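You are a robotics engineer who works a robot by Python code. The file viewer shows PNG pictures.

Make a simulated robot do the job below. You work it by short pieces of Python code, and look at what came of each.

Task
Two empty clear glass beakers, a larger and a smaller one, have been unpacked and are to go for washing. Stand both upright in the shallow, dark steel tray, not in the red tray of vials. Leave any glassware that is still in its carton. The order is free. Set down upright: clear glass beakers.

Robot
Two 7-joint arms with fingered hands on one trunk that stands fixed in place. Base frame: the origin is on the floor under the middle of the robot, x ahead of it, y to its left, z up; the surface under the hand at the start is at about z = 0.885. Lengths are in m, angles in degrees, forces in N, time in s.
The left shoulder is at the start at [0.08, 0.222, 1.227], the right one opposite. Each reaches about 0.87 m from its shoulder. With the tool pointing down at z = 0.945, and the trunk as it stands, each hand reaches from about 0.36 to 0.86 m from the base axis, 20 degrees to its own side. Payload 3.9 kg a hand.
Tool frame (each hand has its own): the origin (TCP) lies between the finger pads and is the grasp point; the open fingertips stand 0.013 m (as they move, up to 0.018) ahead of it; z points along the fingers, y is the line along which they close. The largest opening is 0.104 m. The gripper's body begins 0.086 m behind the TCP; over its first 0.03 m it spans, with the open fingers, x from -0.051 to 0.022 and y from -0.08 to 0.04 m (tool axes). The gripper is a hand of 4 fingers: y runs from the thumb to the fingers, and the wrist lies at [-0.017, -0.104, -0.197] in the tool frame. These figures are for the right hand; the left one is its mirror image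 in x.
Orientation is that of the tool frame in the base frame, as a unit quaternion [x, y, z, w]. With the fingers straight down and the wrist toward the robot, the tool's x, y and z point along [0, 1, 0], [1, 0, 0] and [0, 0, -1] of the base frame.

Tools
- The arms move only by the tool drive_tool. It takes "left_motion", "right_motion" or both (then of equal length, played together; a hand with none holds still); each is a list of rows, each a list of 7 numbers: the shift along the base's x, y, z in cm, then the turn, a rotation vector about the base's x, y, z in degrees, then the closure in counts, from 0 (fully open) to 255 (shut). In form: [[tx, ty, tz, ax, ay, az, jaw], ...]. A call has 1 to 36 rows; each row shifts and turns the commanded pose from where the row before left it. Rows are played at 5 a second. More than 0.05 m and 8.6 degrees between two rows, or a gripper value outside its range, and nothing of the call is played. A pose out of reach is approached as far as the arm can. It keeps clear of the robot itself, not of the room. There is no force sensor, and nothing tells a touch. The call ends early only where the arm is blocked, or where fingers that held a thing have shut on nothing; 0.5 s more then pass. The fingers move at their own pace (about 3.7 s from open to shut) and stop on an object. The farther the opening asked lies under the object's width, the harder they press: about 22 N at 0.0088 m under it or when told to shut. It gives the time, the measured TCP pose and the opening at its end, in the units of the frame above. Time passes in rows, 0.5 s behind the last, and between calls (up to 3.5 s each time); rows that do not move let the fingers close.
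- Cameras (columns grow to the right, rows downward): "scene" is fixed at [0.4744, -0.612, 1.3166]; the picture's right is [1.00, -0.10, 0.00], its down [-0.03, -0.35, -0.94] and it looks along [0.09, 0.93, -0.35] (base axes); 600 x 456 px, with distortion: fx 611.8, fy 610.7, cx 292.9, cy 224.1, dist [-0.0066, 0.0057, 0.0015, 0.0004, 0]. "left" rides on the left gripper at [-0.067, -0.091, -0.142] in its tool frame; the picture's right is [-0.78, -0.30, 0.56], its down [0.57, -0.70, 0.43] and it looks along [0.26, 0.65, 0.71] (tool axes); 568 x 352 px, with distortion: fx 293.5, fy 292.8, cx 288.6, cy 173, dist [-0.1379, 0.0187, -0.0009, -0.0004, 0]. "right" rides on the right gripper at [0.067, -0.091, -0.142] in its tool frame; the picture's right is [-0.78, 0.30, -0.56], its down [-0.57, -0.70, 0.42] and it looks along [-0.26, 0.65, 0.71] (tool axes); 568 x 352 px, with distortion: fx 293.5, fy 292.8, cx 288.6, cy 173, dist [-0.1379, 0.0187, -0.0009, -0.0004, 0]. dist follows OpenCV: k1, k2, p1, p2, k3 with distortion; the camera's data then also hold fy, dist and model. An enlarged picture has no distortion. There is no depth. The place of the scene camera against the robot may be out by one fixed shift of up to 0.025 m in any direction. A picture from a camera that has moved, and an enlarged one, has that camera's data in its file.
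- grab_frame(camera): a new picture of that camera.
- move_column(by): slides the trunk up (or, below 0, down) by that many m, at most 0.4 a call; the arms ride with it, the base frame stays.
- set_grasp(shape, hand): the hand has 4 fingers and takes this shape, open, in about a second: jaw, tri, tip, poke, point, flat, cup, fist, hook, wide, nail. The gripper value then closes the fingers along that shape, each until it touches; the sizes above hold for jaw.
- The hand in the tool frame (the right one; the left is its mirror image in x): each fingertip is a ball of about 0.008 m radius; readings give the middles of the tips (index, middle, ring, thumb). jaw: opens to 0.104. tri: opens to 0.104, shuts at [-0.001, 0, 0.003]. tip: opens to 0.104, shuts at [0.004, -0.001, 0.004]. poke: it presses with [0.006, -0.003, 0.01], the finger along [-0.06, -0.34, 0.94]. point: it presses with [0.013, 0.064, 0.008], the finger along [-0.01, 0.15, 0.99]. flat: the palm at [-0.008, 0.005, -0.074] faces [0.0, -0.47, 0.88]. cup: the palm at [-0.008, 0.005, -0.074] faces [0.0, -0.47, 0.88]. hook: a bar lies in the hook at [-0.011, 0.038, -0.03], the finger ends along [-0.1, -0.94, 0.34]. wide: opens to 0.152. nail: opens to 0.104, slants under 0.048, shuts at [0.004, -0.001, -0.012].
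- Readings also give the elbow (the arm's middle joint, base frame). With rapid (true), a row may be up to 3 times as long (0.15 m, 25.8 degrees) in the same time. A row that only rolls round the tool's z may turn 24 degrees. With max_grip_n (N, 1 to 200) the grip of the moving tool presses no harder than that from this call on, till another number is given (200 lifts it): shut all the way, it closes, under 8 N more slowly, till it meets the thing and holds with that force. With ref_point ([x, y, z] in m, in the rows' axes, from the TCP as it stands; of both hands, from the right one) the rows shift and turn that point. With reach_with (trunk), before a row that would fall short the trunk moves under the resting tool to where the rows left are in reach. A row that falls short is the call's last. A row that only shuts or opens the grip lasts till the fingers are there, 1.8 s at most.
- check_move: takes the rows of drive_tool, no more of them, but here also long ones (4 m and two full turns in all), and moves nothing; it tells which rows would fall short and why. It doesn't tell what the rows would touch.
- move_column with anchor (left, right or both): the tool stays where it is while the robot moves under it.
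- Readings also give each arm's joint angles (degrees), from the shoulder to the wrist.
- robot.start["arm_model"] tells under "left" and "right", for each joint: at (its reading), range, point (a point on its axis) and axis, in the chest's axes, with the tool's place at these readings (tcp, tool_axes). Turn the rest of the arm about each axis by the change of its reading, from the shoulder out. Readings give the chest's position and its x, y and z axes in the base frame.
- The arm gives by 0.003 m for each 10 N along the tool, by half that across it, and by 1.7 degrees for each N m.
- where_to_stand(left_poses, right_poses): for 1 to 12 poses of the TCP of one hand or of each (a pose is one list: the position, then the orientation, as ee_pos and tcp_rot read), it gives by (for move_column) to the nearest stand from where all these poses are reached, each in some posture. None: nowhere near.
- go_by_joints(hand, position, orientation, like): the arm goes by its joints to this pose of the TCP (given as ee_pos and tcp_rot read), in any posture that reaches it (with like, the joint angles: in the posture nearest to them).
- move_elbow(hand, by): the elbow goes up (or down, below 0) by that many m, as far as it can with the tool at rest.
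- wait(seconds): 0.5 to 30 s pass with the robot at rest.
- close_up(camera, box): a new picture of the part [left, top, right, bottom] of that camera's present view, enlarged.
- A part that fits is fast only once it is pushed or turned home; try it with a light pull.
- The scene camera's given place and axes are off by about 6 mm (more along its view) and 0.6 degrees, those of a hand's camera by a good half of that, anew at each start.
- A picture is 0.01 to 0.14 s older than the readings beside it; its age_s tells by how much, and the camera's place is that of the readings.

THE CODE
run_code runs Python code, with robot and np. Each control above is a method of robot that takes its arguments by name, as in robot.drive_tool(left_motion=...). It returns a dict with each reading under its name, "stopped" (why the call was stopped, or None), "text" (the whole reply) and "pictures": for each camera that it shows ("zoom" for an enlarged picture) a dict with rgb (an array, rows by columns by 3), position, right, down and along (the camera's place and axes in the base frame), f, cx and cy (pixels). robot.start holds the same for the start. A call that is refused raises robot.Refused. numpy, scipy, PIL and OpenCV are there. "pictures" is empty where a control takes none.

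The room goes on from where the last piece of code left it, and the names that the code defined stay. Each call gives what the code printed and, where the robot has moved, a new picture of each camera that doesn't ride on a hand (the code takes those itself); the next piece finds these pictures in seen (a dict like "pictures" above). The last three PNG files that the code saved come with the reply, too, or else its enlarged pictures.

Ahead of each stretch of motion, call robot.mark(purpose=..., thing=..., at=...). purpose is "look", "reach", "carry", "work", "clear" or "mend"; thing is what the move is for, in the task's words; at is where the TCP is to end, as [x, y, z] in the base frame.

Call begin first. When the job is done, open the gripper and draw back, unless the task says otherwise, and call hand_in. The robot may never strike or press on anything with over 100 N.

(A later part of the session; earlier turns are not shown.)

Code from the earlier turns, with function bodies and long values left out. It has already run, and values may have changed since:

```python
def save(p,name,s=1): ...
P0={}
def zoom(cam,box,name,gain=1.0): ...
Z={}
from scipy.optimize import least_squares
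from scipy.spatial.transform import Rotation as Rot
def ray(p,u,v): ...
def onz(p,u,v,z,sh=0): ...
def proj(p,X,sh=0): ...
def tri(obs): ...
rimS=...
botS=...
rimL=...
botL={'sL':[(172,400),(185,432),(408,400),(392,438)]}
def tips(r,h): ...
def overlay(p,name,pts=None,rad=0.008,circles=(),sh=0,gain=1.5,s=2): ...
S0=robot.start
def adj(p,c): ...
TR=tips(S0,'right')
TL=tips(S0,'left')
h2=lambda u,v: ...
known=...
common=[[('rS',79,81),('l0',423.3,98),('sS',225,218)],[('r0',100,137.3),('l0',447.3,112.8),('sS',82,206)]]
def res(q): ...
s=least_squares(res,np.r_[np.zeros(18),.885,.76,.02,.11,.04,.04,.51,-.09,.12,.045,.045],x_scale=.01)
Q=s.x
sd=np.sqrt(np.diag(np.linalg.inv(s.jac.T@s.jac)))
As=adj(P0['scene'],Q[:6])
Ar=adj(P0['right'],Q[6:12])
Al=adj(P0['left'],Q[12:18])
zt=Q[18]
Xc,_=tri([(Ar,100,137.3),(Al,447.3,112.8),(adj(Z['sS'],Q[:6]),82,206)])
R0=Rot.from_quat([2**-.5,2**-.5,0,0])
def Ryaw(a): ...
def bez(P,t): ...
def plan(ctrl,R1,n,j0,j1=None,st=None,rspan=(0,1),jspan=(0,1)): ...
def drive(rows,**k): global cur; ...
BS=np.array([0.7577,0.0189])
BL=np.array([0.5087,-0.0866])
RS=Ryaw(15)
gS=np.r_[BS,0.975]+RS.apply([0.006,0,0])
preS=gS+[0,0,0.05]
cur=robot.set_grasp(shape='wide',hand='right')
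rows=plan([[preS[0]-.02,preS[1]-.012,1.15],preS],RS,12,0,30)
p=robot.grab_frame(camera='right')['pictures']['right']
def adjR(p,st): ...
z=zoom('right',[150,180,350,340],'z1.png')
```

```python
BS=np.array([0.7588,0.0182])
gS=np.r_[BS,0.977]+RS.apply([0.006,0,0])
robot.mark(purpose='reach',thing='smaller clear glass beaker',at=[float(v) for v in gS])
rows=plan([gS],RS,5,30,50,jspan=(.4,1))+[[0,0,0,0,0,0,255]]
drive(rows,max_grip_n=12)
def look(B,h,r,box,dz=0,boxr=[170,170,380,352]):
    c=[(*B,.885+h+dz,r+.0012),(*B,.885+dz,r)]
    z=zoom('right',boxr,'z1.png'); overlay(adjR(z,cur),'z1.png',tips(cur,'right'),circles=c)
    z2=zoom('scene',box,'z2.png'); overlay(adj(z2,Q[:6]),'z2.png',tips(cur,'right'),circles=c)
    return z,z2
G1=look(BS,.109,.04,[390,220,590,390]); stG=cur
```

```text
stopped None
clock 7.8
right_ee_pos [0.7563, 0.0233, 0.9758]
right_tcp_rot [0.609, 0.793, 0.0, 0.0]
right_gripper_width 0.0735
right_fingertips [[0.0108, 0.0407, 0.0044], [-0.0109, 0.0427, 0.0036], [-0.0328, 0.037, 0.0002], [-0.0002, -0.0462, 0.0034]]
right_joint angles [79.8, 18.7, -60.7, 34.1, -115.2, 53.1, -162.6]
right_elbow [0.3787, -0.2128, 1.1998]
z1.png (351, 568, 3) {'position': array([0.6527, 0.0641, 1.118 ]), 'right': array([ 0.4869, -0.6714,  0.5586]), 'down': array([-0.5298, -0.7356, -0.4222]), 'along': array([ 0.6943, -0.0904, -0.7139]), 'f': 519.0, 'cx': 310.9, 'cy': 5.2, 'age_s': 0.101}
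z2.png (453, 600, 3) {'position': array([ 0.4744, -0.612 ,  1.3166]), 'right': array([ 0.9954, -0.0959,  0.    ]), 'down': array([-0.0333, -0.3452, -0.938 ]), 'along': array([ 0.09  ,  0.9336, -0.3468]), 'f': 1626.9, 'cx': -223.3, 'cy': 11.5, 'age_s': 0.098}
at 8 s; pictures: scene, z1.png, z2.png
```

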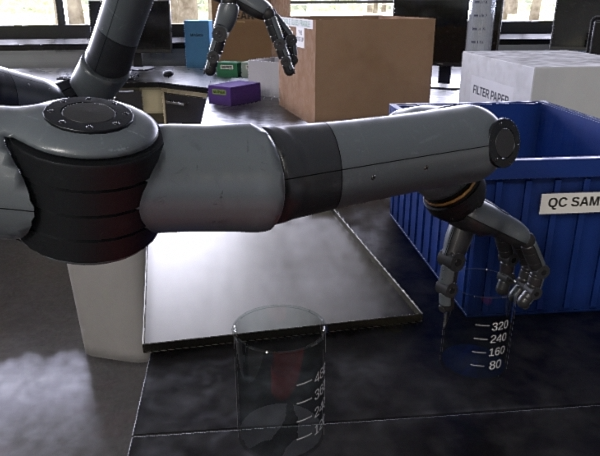

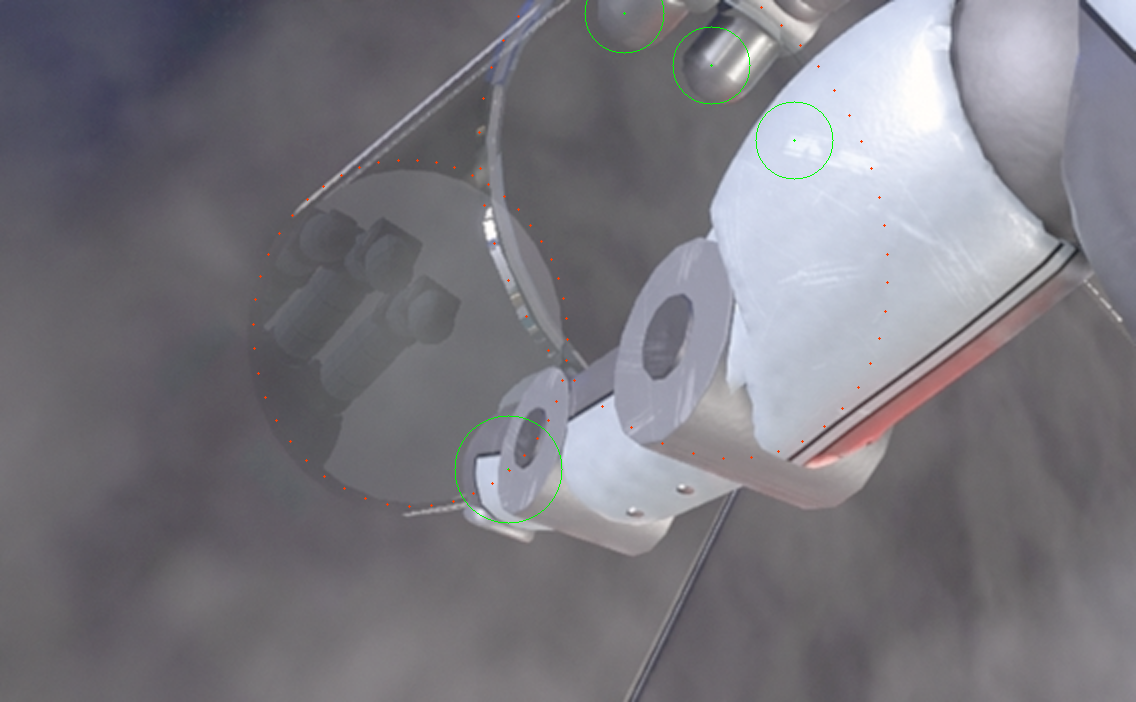

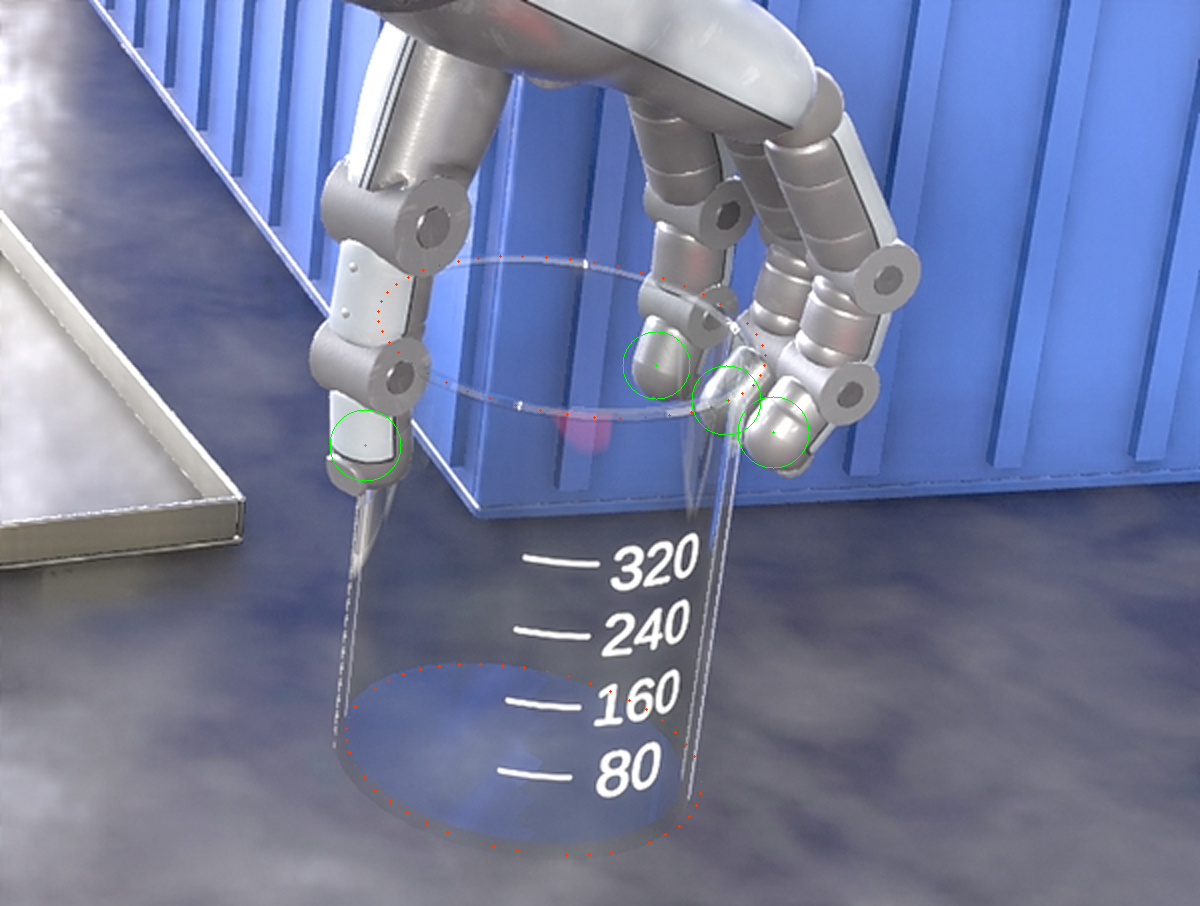

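```python
p0=np.array(cur['right_ee_pos']); zG=p0[2]
RP=Ryaw(35); TS=np.array([0.615,0.225])
pS=np.r_[TS,zG]+RP.apply([0.006,0,0])
rows=plan([p0+[0,0,.085],[0.70,0.0,zG+.06],[pS[0],pS[1]-.01,zG+.075],pS+[0,0,.022]],RP,16,255,rspan=(.2,.95))
# clearance of the hand from the crate along the way
X=p0.copy();R=Rot.from_quat(cur['right_tcp_rot']);cl=[]
for r in rows:
    X=X+np.array(r[:3])/100;R=Rot.from_rotvec(r[3:6],degrees=True)*R
    H=R.apply([[.025,.06,0],[-.051,.06,0],[.036,0,0],[-.01,.07,0]])+X
    cl.append(min(np.hypot(max(.78-h[0],0),max(.123-h[1],0)) for h in H)); print(X,round(cl[-1],3))
ck=robot.check_move(right_motion=rows+[[0,0,-2.2,0,0,0,255]])['text'];print(ck)
if min(cl)>.035 and ck.startswith('every'):
    robot.mark(purpose='carry',thing='smaller clear glass beaker',at=[float(v) for v in pS+[0,0,.002]])
    drive(rows)
    G2=look(TS,.109,.04,[280,160,440,310],dz=.022)
    Z['l1']=zoom('left',[330,100,520,260],'z3.png',1.5)
```

```text
[0.7563 0.0233 0.9788] 0.06
[0.7558 0.0232 0.9877] 0.06
[0.7535 0.0229 1.0019] 0.06
[0.7456 0.0244 1.0194] 0.059
[0.729  0.0339 1.0327] 0.048
[0.7098 0.052  1.0382] 0.036
[0.6914 0.0747 1.0397] 0.039
[0.6743 0.0999 1.039 ] 0.038
[0.6587 0.1261 1.0369] 0.049
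[0.645  0.1518 1.0336] 0.058
[0.6333 0.1757 1.0292] 0.069
[0.6239 0.1967 1.0234] 0.078
[0.617  0.2134 1.0163] 0.085
[0.613  0.2244 1.008 ] 0.089
[0.6117 0.2291 1.0007] 0.09
[0.6116 0.2299 0.9978] 0.09
every row is in reach
right fingertips at the last pose, as now bent (base frame): [[0.64, 0.262, 0.972], [0.654, 0.246, 0.972], [0.662, 0.224, 0.976], [0.575, 0.203, 0.973]]
stopped None
clock 11.6
right_ee_pos [0.6145, 0.229, 0.9969]
right_tcp_rot [0.462, 0.887, -0.001, 0.0]
right_gripper_width 0.074
right_fingertips [[0.0108, 0.0407, 0.0044], [-0.0109, 0.0427, 0.0036], [-0.0328, 0.037, 0.0002], [0.001, -0.0458, 0.0021]]
right_joint angles [84.9, 6.1, -64.2, 47.2, -117.1, 57.3, -155.3]
right_elbow [0.3691, -0.1447, 1.2054]
z1.png (351, 568, 3) {'position': array([0.5021, 0.233 , 1.1395]), 'right': array([ 0.6885, -0.466 ,  0.5557]), 'down': array([-0.2479, -0.8713, -0.4235]), 'along': array([ 0.6815,  0.1539, -0.7154]), 'f': 519.0, 'cx': 310.9, 'cy': 5.2, 'age_s': 0.099}
z2.png (453, 600, 3) {'position': array([ 0.4744, -0.612 ,  1.3166]), 'right': array([ 0.9954, -0.0959,  0.    ]), 'down': array([-0.0333, -0.3452, -0.938 ]), 'along': array([ 0.09  ,  0.9336, -0.3468]), 'f': 1844.4, 'cx': 97.6, 'cy': 193.7, 'age_s': 0.096}
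z3.png (351, 568, 3) {'position': array([0.4102, 0.2741, 1.3536]), 'right': array([-0.2956, -0.7767, -0.5563]), 'down': array([-0.7024,  0.5714, -0.4244]), 'along': array([ 0.6475,  0.2652, -0.7144]), 'f': 573.4, 'cx': -10.8, 'cy': 159.0, 'age_s': 0.097}
at 12 s; pictures: scene, z1.png, z2.png, z3.png
```

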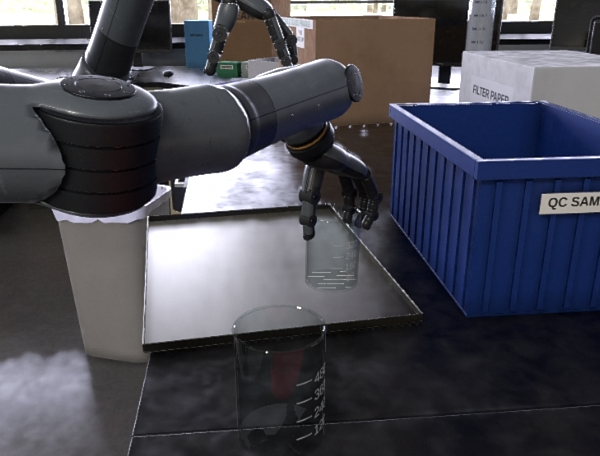

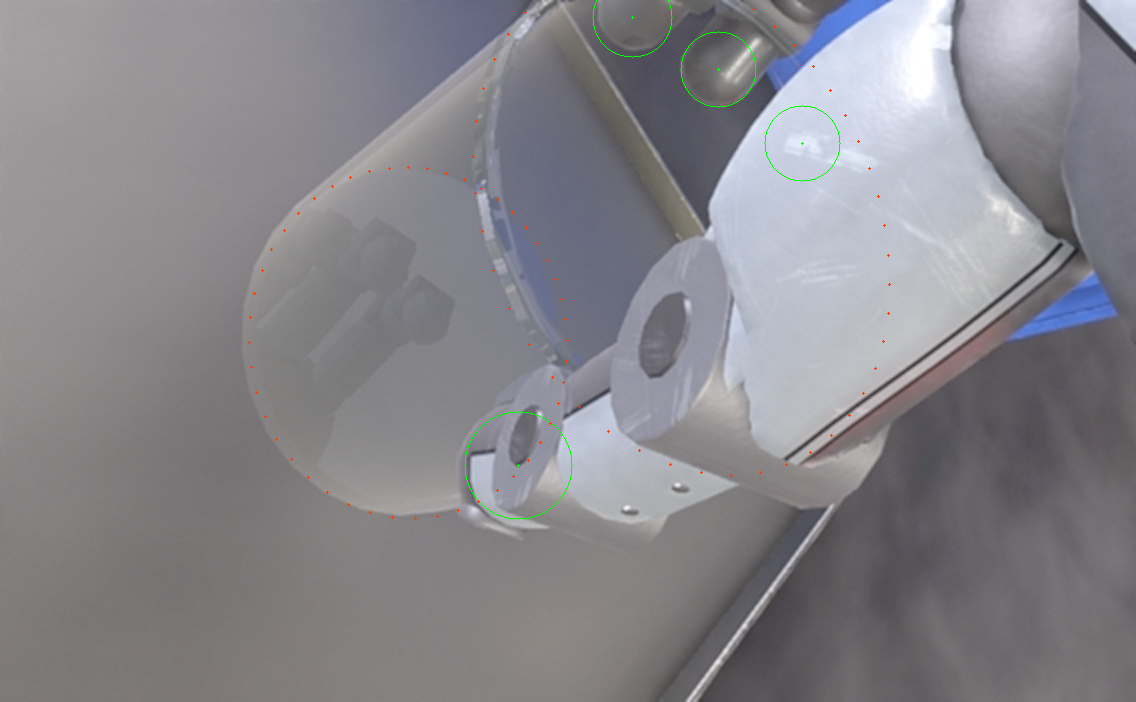

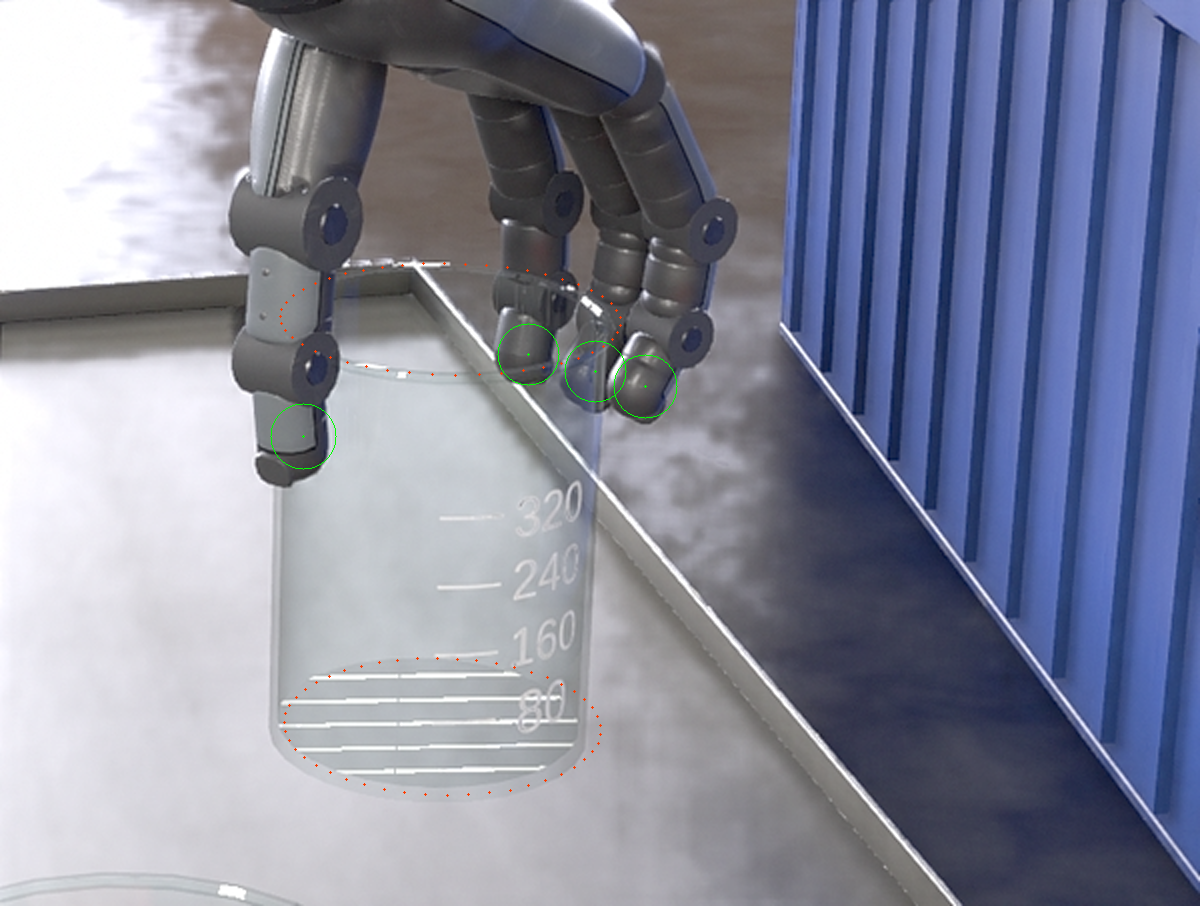

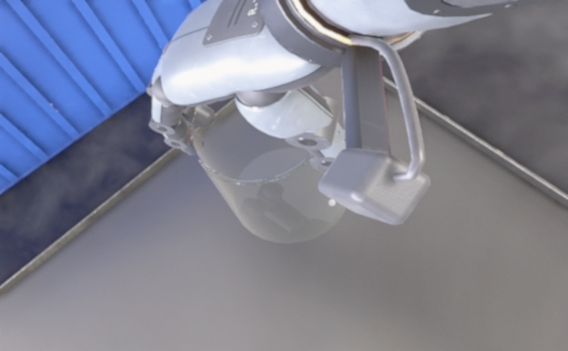

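```python
p0=np.array(cur['right_ee_pos'])
drive(plan([p0+[0,0,-.0193]],None,5,255))
RL=Ryaw(10)
gL=np.r_[BL+[.0005,-.0005],0.992]+RL.apply([0.006,0,0])
robot.mark(purpose='clear',thing='smaller clear glass beaker',at=[float(v) for v in cur['right_ee_pos']])
drive([[0,0,0,0,0,0,55]])
G3=look(TS,.109,.04,[280,170,440,320],dz=.002)
```

```text
stopped None
clock 12.8
right_ee_pos [0.6124, 0.2306, 0.9788]
right_tcp_rot [0.462, 0.887, -0.001, -0.001]
right_gripper_width 0.0741
right_fingertips [[0.0108, 0.0407, 0.0044], [-0.0109, 0.0427, 0.0036], [-0.0328, 0.037, 0.0002], [0.0002, -0.0455, 0.0029]]
right_joint angles [83.6, 5.2, -65.2, 46.2, -117.6, 55.6, -155.2]
right_elbow [0.3677, -0.1413, 1.199]
stopped None
clock 14.2
right_ee_pos [0.612, 0.2304, 0.9784]
right_tcp_rot [0.462, 0.887, -0.001, 0.0]
right_gripper_width 0.1199
right_fingertips [[0.0125, 0.0663, -0.001], [-0.011, 0.0677, 0.0], [-0.036, 0.0673, -0.0034], [0.0002, -0.0681, -0.0027]]
right_joint angles [83.6, 5.3, -65.3, 46.3, -117.7, 55.6, -155.0]
right_elbow [0.367, -0.1433, 1.197]
z1.png (351, 568, 3) {'position': array([0.5002, 0.2327, 1.1206]), 'right': array([ 0.6878, -0.4663,  0.5563]), 'down': array([-0.2496, -0.8716, -0.4219]), 'along': array([ 0.6816,  0.1513, -0.7159]), 'f': 519.0, 'cx': 310.9, 'cy': 5.2, 'age_s': 0.075}
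z2.png (453, 600, 3) {'position': array([ 0.4744, -0.612 ,  1.3166]), 'right': array([ 0.9954, -0.0959,  0.    ]), 'down': array([-0.0333, -0.3452, -0.938 ]), 'along': array([ 0.09  ,  0.9336, -0.3468]), 'f': 1845.4, 'cx': 97.5, 'cy': 163.5, 'age_s': 0.072}
at 14 s; pictures: scene, z1.png, z2.png
```

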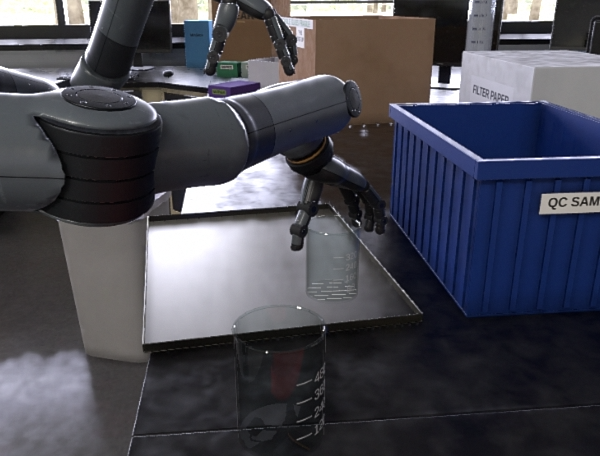

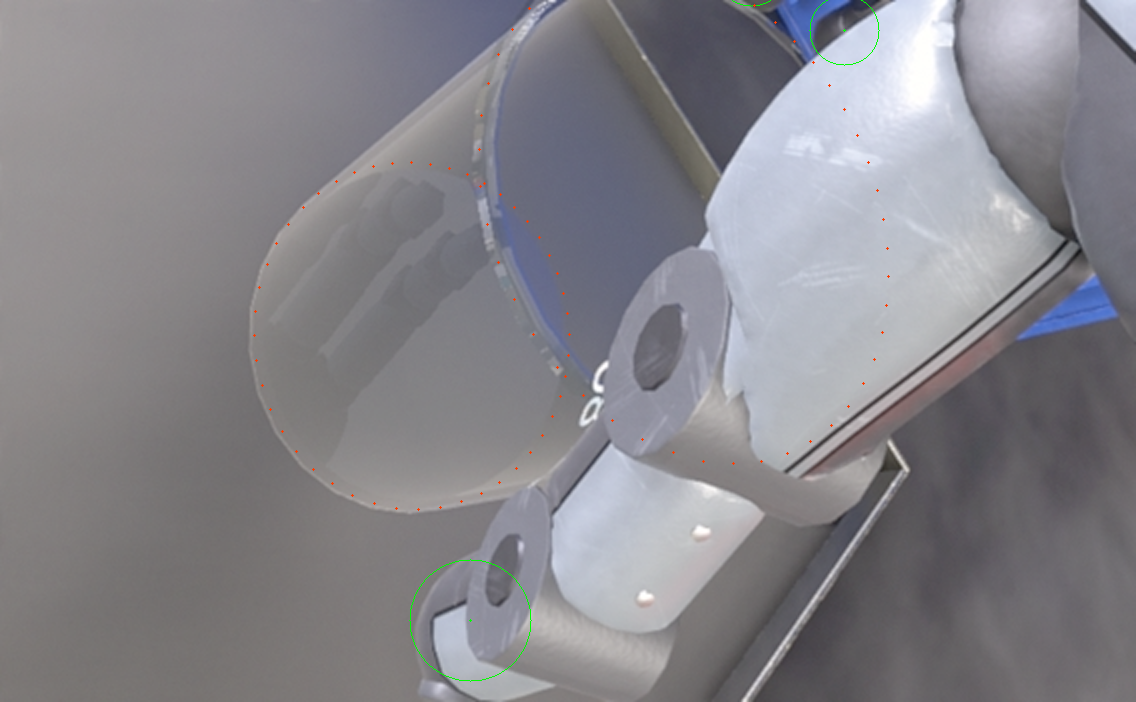

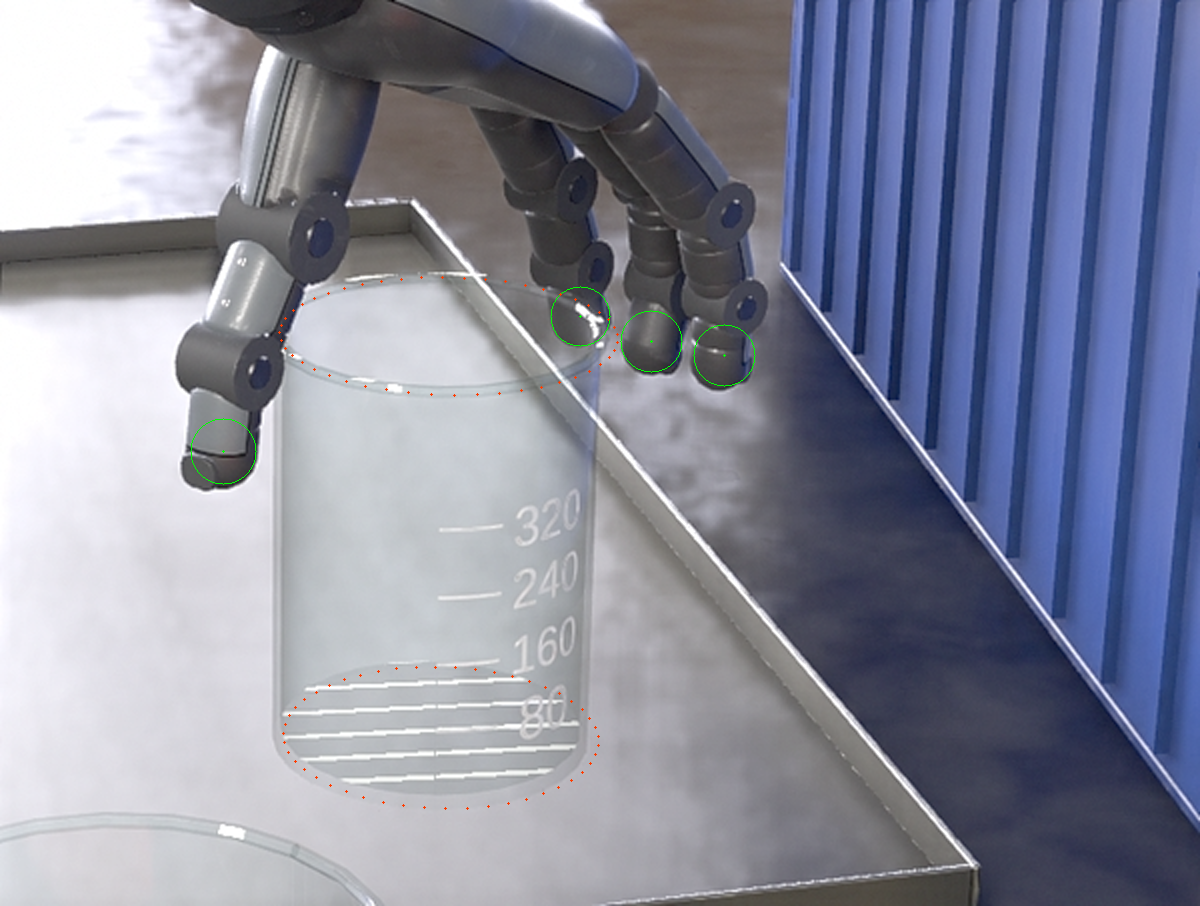

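```python
p0=np.array(cur['right_ee_pos'])
RL=Ryaw(15)
gL=np.r_[BL,0.993]+RL.apply([0.006,0,0]); preL=gL+[0,0,.048]
rows=plan([p0+[0,0,.07],p0+[0,0,.10],preL+[0,0,.05],preL],RL,17,55,30,rspan=(.2,.9),jspan=(0,.5))
print(p0+np.cumsum(np.array(rows)[:,:3],0)/100)
ck=robot.check_move(right_motion=rows+[[0,0,-4.8,0,0,0,30]])['text'];print(ck)
if ck.startswith('every'):
    robot.mark(purpose='reach',thing='larger clear glass beaker',at=[float(v) for v in gL])
    drive(rows)
    G4=look(BL,.1243,.0455,[170,260,400,456],boxr=[150,180,350,340])
```

```text
[[ 0.612   0.2304  0.9817]
 [ 0.612   0.2303  0.9915]
 [ 0.6114  0.2287  1.0074]
 [ 0.6088  0.2208  1.0272]
 [ 0.6024  0.2019  1.0442]
 [ 0.5934  0.1752  1.0559]
 [ 0.583   0.1444  1.0635]
 [ 0.5719  0.1113  1.0684]
 [ 0.5605  0.0774  1.071 ]
 [ 0.5492  0.044   1.0718]
 [ 0.5385  0.0124  1.0709]
 [ 0.5288 -0.0164  1.0684]
 [ 0.5205 -0.0412  1.0644]
 [ 0.5138 -0.061   1.0588]
 [ 0.5093 -0.0745  1.0518]
 [ 0.5073 -0.0803  1.0442]
 [ 0.5071 -0.0808  1.041 ]]
every row is in reach
right fingertips at the last pose, as now bent (base frame): [[0.568, -0.052, 0.996], [0.576, -0.074, 0.994], [0.582, -0.099, 0.997], [0.442, -0.099, 0.997]]
stopped None
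clock 18.0
right_ee_pos [0.5072, -0.0806, 1.0433]
right_tcp_rot [0.608, 0.794, 0.001, 0.002]
right_gripper_width 0.1341
right_fingertips [[0.0141, 0.0737, -0.0071], [-0.0113, 0.0744, -0.0056], [-0.0357, 0.0737, -0.009], [0.0002, -0.0733, -0.0049]]
right_joint angles [65.7, 68.5, -55.7, 118.6, -117.1, 70.4, -127.9]
right_elbow [0.2788, -0.438, 1.2424]
z1.png (351, 568, 3) {'position': array([ 0.4032, -0.0397,  1.1836]), 'right': array([ 0.4859, -0.6704,  0.5608]), 'down': array([-0.5258, -0.7368, -0.4252]), 'along': array([ 0.6982, -0.0882, -0.7104]), 'f': 586.3, 'cx': 369.8, 'cy': -14.1, 'age_s': 0.074}
z2.png (453, 600, 3) {'position': array([ 0.4744, -0.612 ,  1.3166]), 'right': array([ 0.9954, -0.0959,  0.    ]), 'down': array([-0.0333, -0.3452, -0.938 ]), 'along': array([ 0.09  ,  0.9336, -0.3468]), 'f': 1412.6, 'cx': 318.2, 'cy': -83.0, 'age_s': 0.103}
at 18 s; pictures: scene, z1.png, z2.png
```

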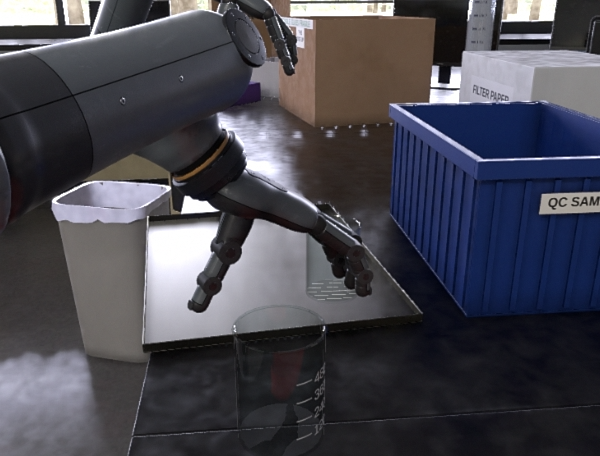

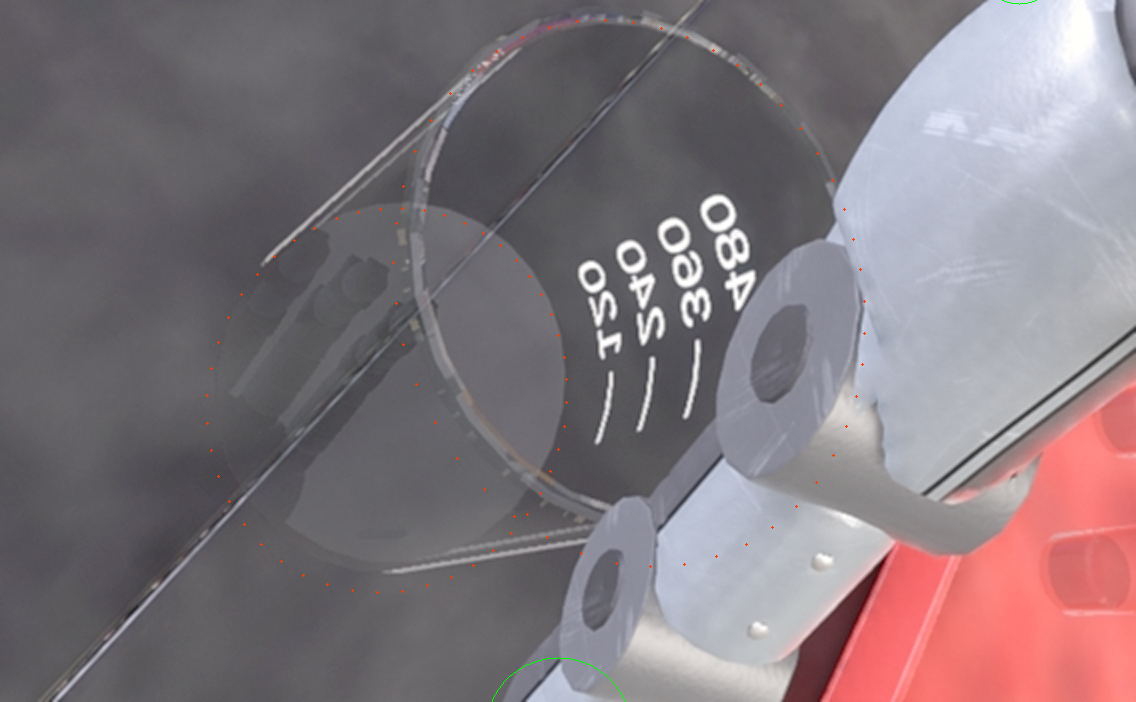

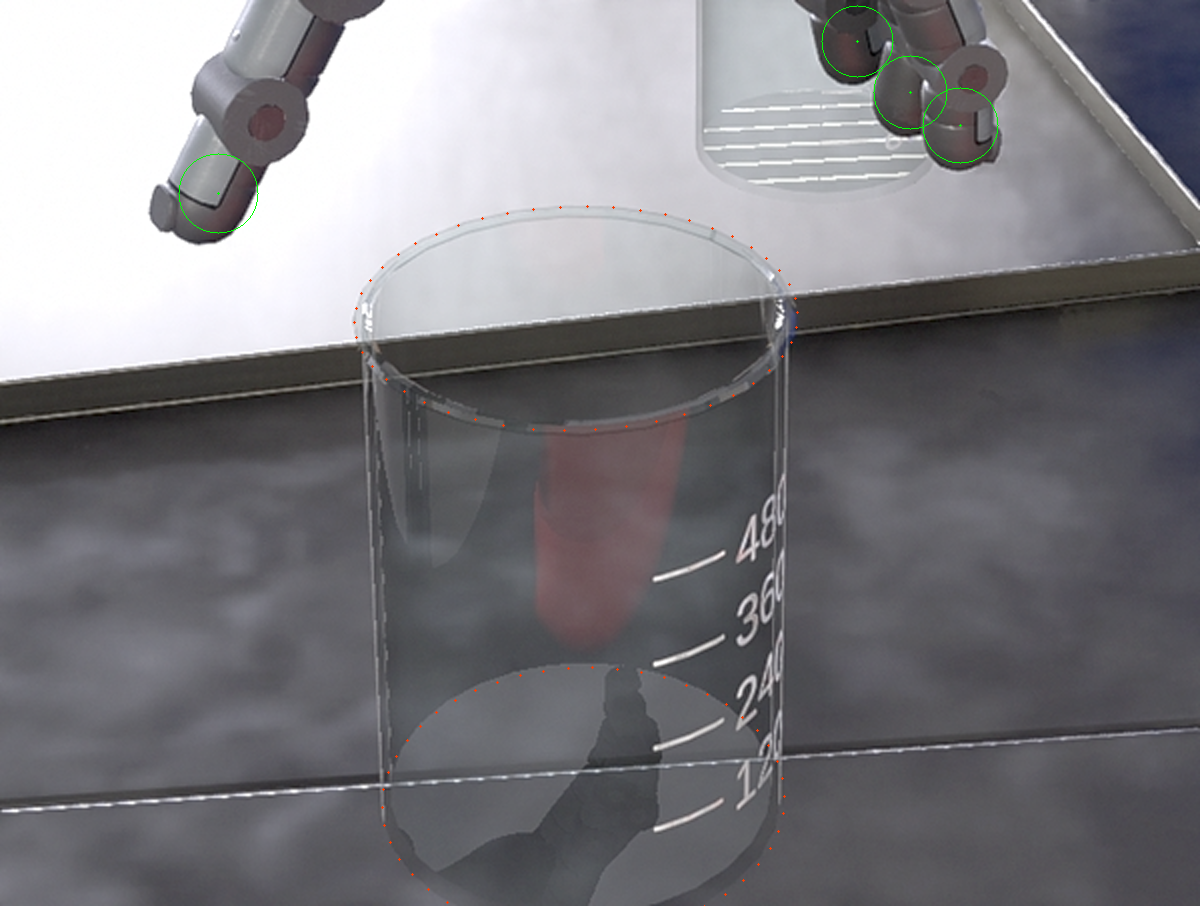

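```python
p0=np.array(cur['right_ee_pos'])
rows=plan([p0+[.001,-.0003,-.0485]],None,5,30,38,jspan=(.5,1))+[[0,0,0,0,0,0,255]]
drive(rows,max_grip_n=13)
G5=look(BL+[.001,0],.1243,.0445,[170,260,400,456])
```

```text
stopped None
clock 21.6
right_ee_pos [0.5077, -0.0796, 0.9938]
right_tcp_rot [0.608, 0.794, 0.001, 0.002]
right_gripper_width 0.0857
right_fingertips [[0.0106, 0.0462, 0.0034], [-0.0111, 0.0506, 0.0042], [-0.0334, 0.0437, 0.0002], [0.0005, -0.0521, 0.0026]]
right_joint angles [61.9, 66.6, -59.1, 118.1, -123.6, 66.7, -125.9]
right_elbow [0.2799, -0.4369, 1.2197]
z1.png (351, 568, 3) {'position': array([ 0.4024, -0.0398,  1.136 ]), 'right': array([ 0.4862, -0.6707,  0.5602]), 'down': array([-0.5268, -0.7364, -0.4244]), 'along': array([ 0.6971, -0.0888, -0.7114]), 'f': 519.0, 'cx': 310.9, 'cy': 5.2, 'age_s': 0.089}
z2.png (453, 600, 3) {'position': array([ 0.4744, -0.612 ,  1.3166]), 'right': array([ 0.9954, -0.0959,  0.    ]), 'down': array([-0.0333, -0.3452, -0.938 ]), 'along': array([ 0.09  ,  0.9336, -0.3468]), 'f': 1412.6, 'cx': 318.2, 'cy': -83.0, 'age_s': 0.085}
at 22 s; pictures: scene, z1.png, z2.png
```

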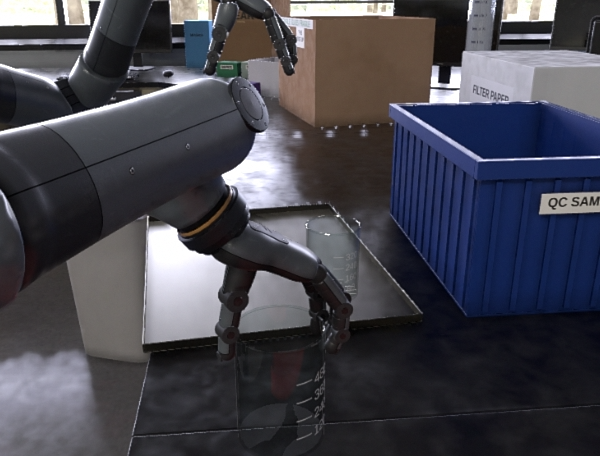

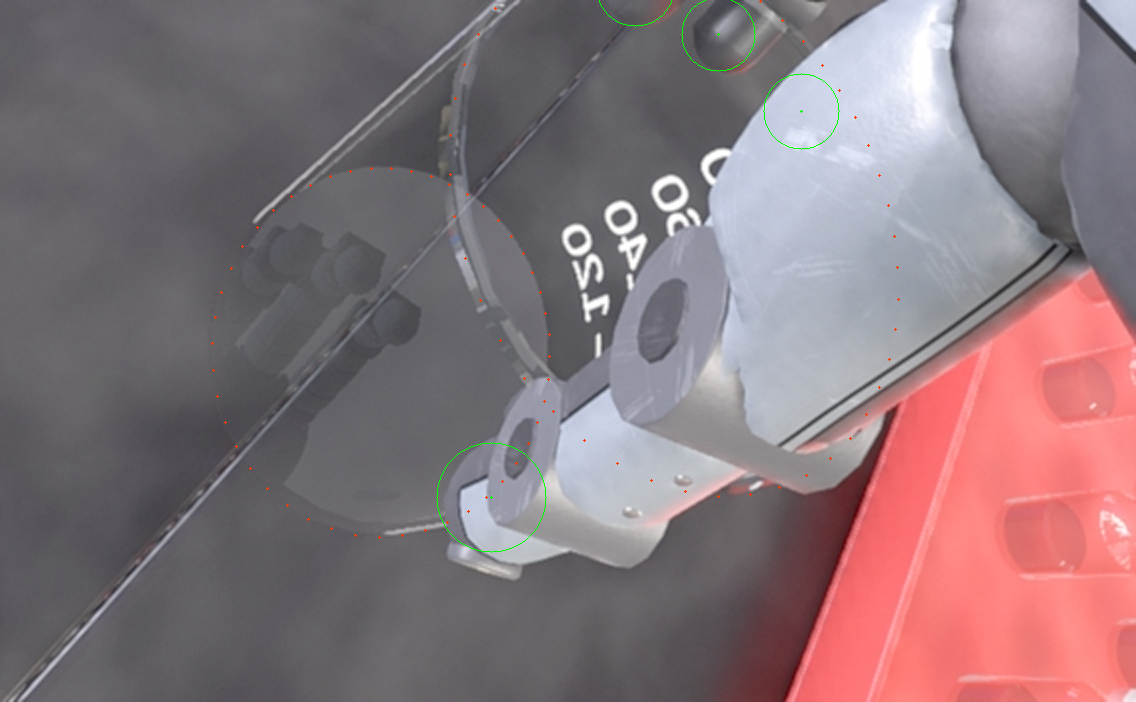

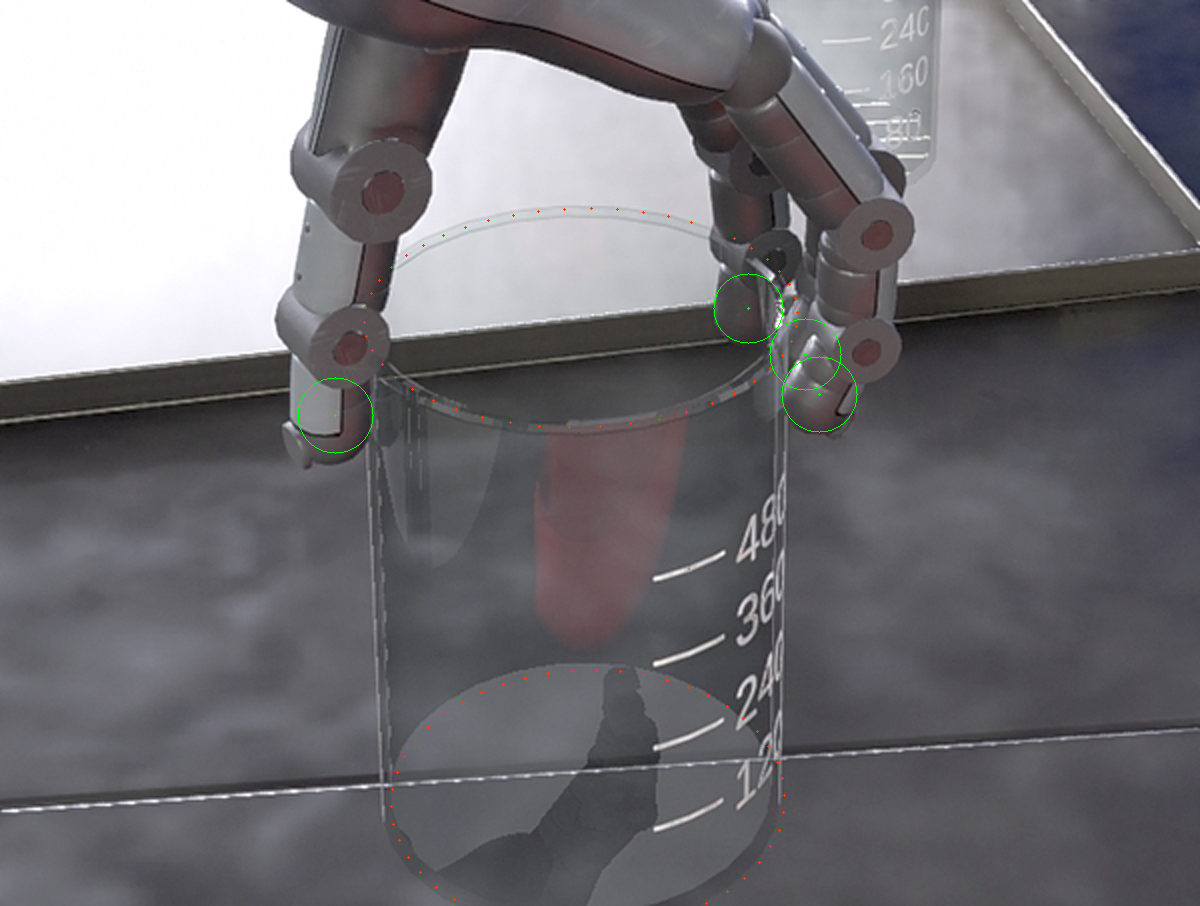

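```python
p0=np.array(cur['right_ee_pos']); zGL=p0[2]
RP2=Ryaw(48); TL2=np.array([0.458,0.21])
pL=np.r_[TL2,zGL]+RP2.apply([0.006,0,0])
rows=plan([p0+[0,0,.075],pL+[0,-.01,.075],pL+[0,0,.022]],RP2,16,255,rspan=(.15,.95))
print(p0+np.cumsum(np.array(rows)[:,:3],0)/100)
ck=robot.check_move(right_motion=rows+[[0,0,-2.2,0,0,0,255]])['text'];print(ck)
if ck.startswith('every'):
    robot.mark(purpose='carry',thing='larger clear glass beaker',at=[float(v) for v in pL+[0,0,.002]])
    drive(rows)
    G6=look(TL2,.1243,.0445,[150,160,370,320],dz=.022)
```

```text
[[ 0.5077 -0.0794  0.997 ]
 [ 0.5072 -0.0769  1.006 ]
 [ 0.5054 -0.0677  1.0181]
 [ 0.5022 -0.0509  1.0295]
 [ 0.4979 -0.0279  1.0388]
 [ 0.4927 -0.0005  1.0457]
 [ 0.487   0.0297  1.0503]
 [ 0.481   0.0615  1.0527]
 [ 0.475   0.0933  1.053 ]
 [ 0.4693  0.1239  1.0513]
 [ 0.4642  0.1519  1.0476]
 [ 0.4598  0.1761  1.0421]
 [ 0.4564  0.1951  1.0349]
 [ 0.4544  0.2077  1.0265]
 [ 0.4536  0.2131  1.0189]
 [ 0.4535  0.214   1.0158]]
every row is in reach
right fingertips at the last pose, as now bent (base frame): [[0.477, 0.254, 0.989], [0.496, 0.243, 0.989], [0.508, 0.223, 0.993], [0.419, 0.173, 0.99]]
stopped None
clock 25.3
right_ee_pos [0.4537, 0.2128, 1.0148]
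right_tcp_rot [0.36, 0.933, 0.003, 0.0]
right_gripper_width 0.0859
right_fingertips [[0.0109, 0.0479, 0.0045], [-0.0111, 0.0506, 0.0042], [-0.0334, 0.0437, 0.0002], [0.0, -0.0518, 0.0025]]
right_joint angles [80.0, 20.4, -66.1, 89.5, -121.0, 65.5, -141.5]
right_elbow [0.3791, -0.2189, 1.2024]
z1.png (351, 568, 3) {'position': array([0.3443, 0.1899, 1.1566]), 'right': array([ 0.7718, -0.3053,  0.5578]), 'down': array([-0.0461, -0.9018, -0.4297]), 'along': array([ 0.6342,  0.306 , -0.7101]), 'f': 519.0, 'cx': 310.9, 'cy': 5.2, 'age_s': 0.071}
z2.png (453, 600, 3) {'position': array([ 0.4744, -0.612 ,  1.3166]), 'right': array([ 0.9954, -0.0959,  0.    ]), 'down': array([-0.0333, -0.3452, -0.938 ]), 'along': array([ 0.09  ,  0.9336, -0.3468]), 'f': 1667.5, 'cx': 389.7, 'cy': 183.3, 'age_s': 0.1}
at 25 s; pictures: scene, z1.png, z2.png
```

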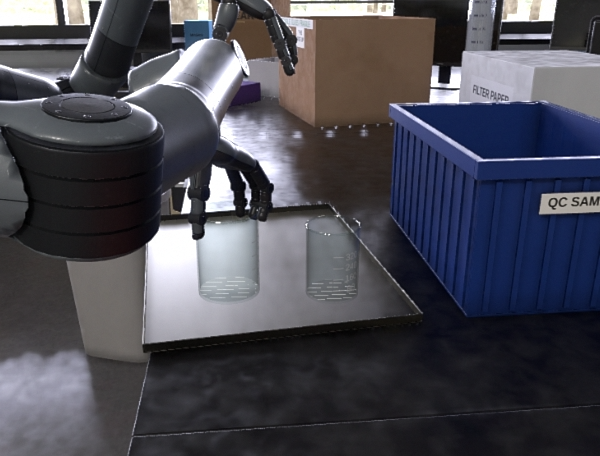

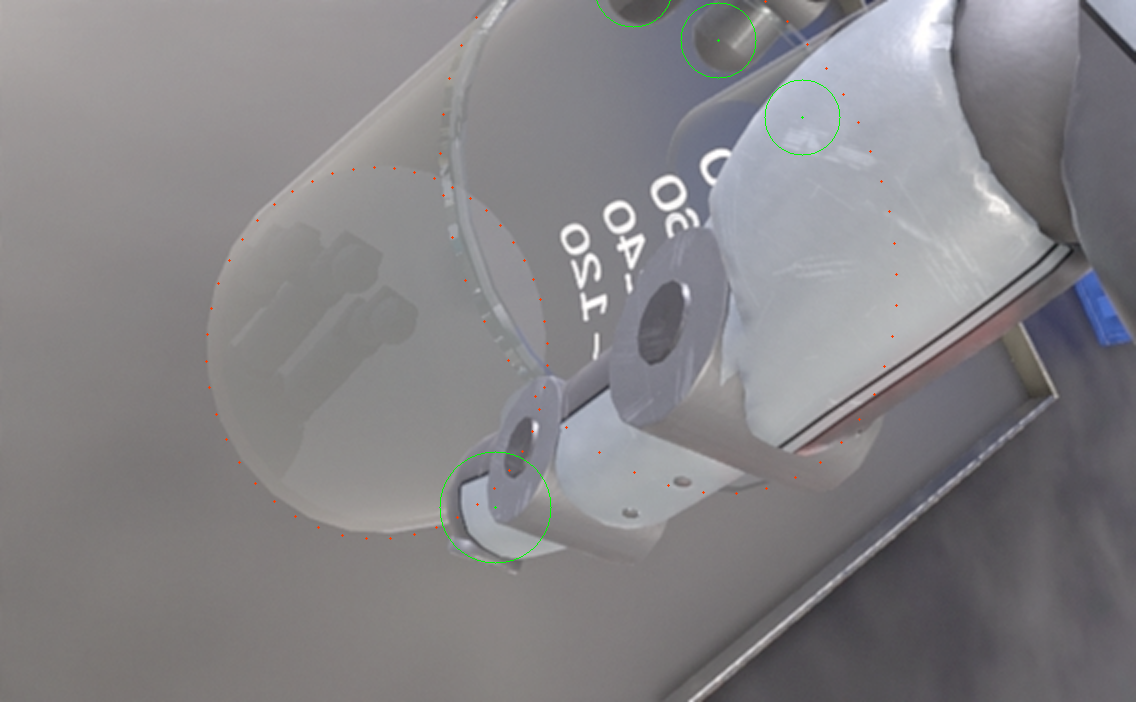

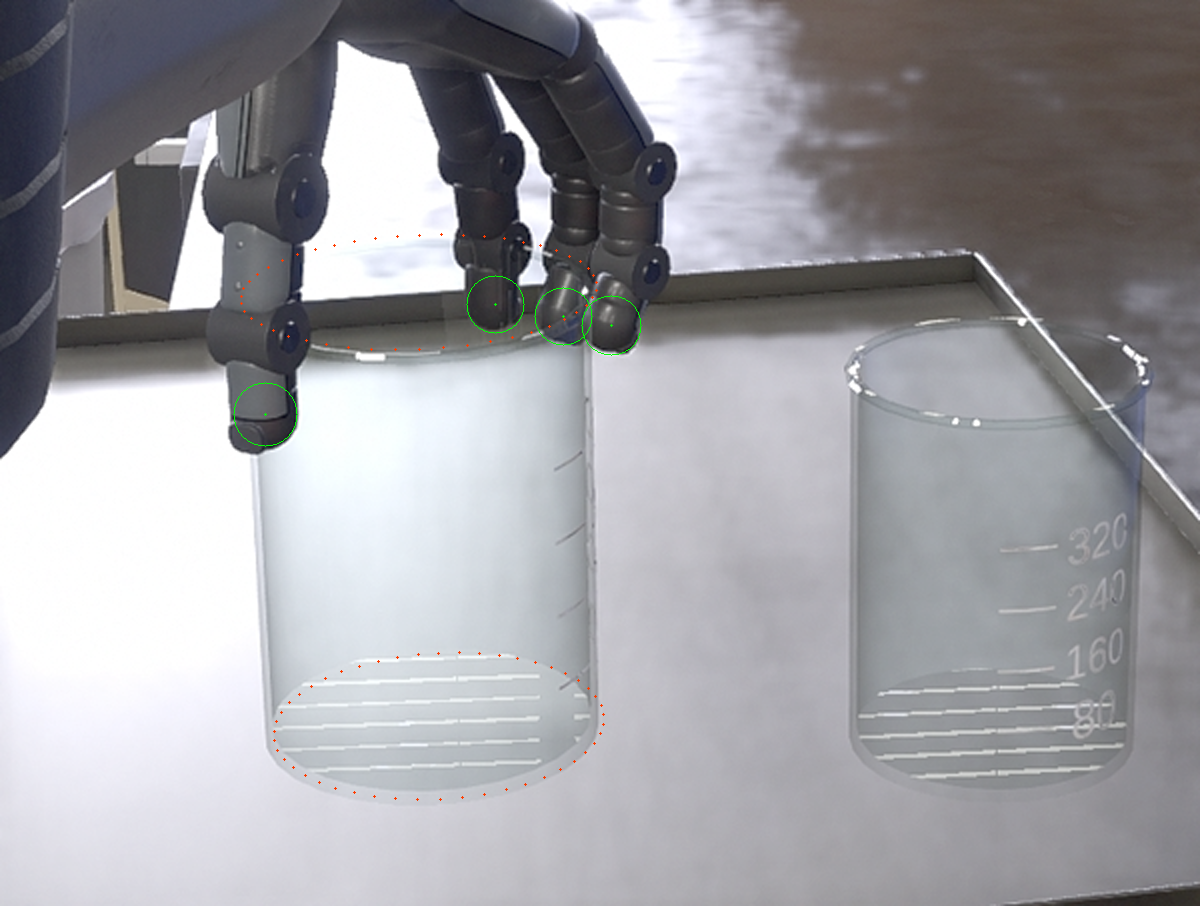

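```python
p0=np.array(cur['right_ee_pos'])
drive(plan([p0+[0,0,-.0193]],None,5,255))
robot.mark(purpose='clear',thing='larger clear glass beaker',at=[0.46,0.06,1.13])
drive([[0,0,0,0,0,0,40]])
G7=look(TL2,.1243,.0445,[150,170,370,330],dz=.002)
```

```text
stopped None
clock 26.4
right_ee_pos [0.4533, 0.2116, 0.9967]
right_tcp_rot [0.36, 0.933, 0.003, 0.0]
right_gripper_width 0.0865
right_fingertips [[0.0111, 0.0466, 0.0042], [-0.0111, 0.0506, 0.0042], [-0.0334, 0.0437, 0.0002], [0.0008, -0.0506, 0.0026]]
right_joint angles [78.7, 20.4, -67.5, 89.5, -122.4, 63.9, -141.0]
right_elbow [0.3759, -0.2215, 1.1955]
stopped None
clock 27.8
right_ee_pos [0.4534, 0.2117, 0.9965]
right_tcp_rot [0.36, 0.933, 0.003, 0.0]
right_gripper_width 0.1299
right_fingertips [[0.0142, 0.0699, -0.0035], [-0.0107, 0.0707, -0.0029], [-0.0363, 0.0718, -0.006], [0.0001, -0.0726, -0.0046]]
right_joint angles [78.7, 20.3, -67.6, 89.4, -122.3, 63.8, -141.1]
right_elbow [0.3759, -0.2215, 1.1955]
z1.png (351, 568, 3) {'position': array([0.3437, 0.1869, 1.1373]), 'right': array([ 0.7722, -0.3038,  0.558 ]), 'down': array([-0.0458, -0.9026, -0.4282]), 'along': array([ 0.6338,  0.3051, -0.7108]), 'f': 519.0, 'cx': 310.9, 'cy': 5.2, 'age_s': 0.086}
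z2.png (453, 600, 3) {'position': array([ 0.4744, -0.612 ,  1.3166]), 'right': array([ 0.9954, -0.0959,  0.    ]), 'down': array([-0.0333, -0.3452, -0.938 ]), 'along': array([ 0.09  ,  0.9336, -0.3468]), 'f': 1667.5, 'cx': 389.7, 'cy': 156.0, 'age_s': 0.083}
at 28 s; pictures: scene, z1.png, z2.png
```

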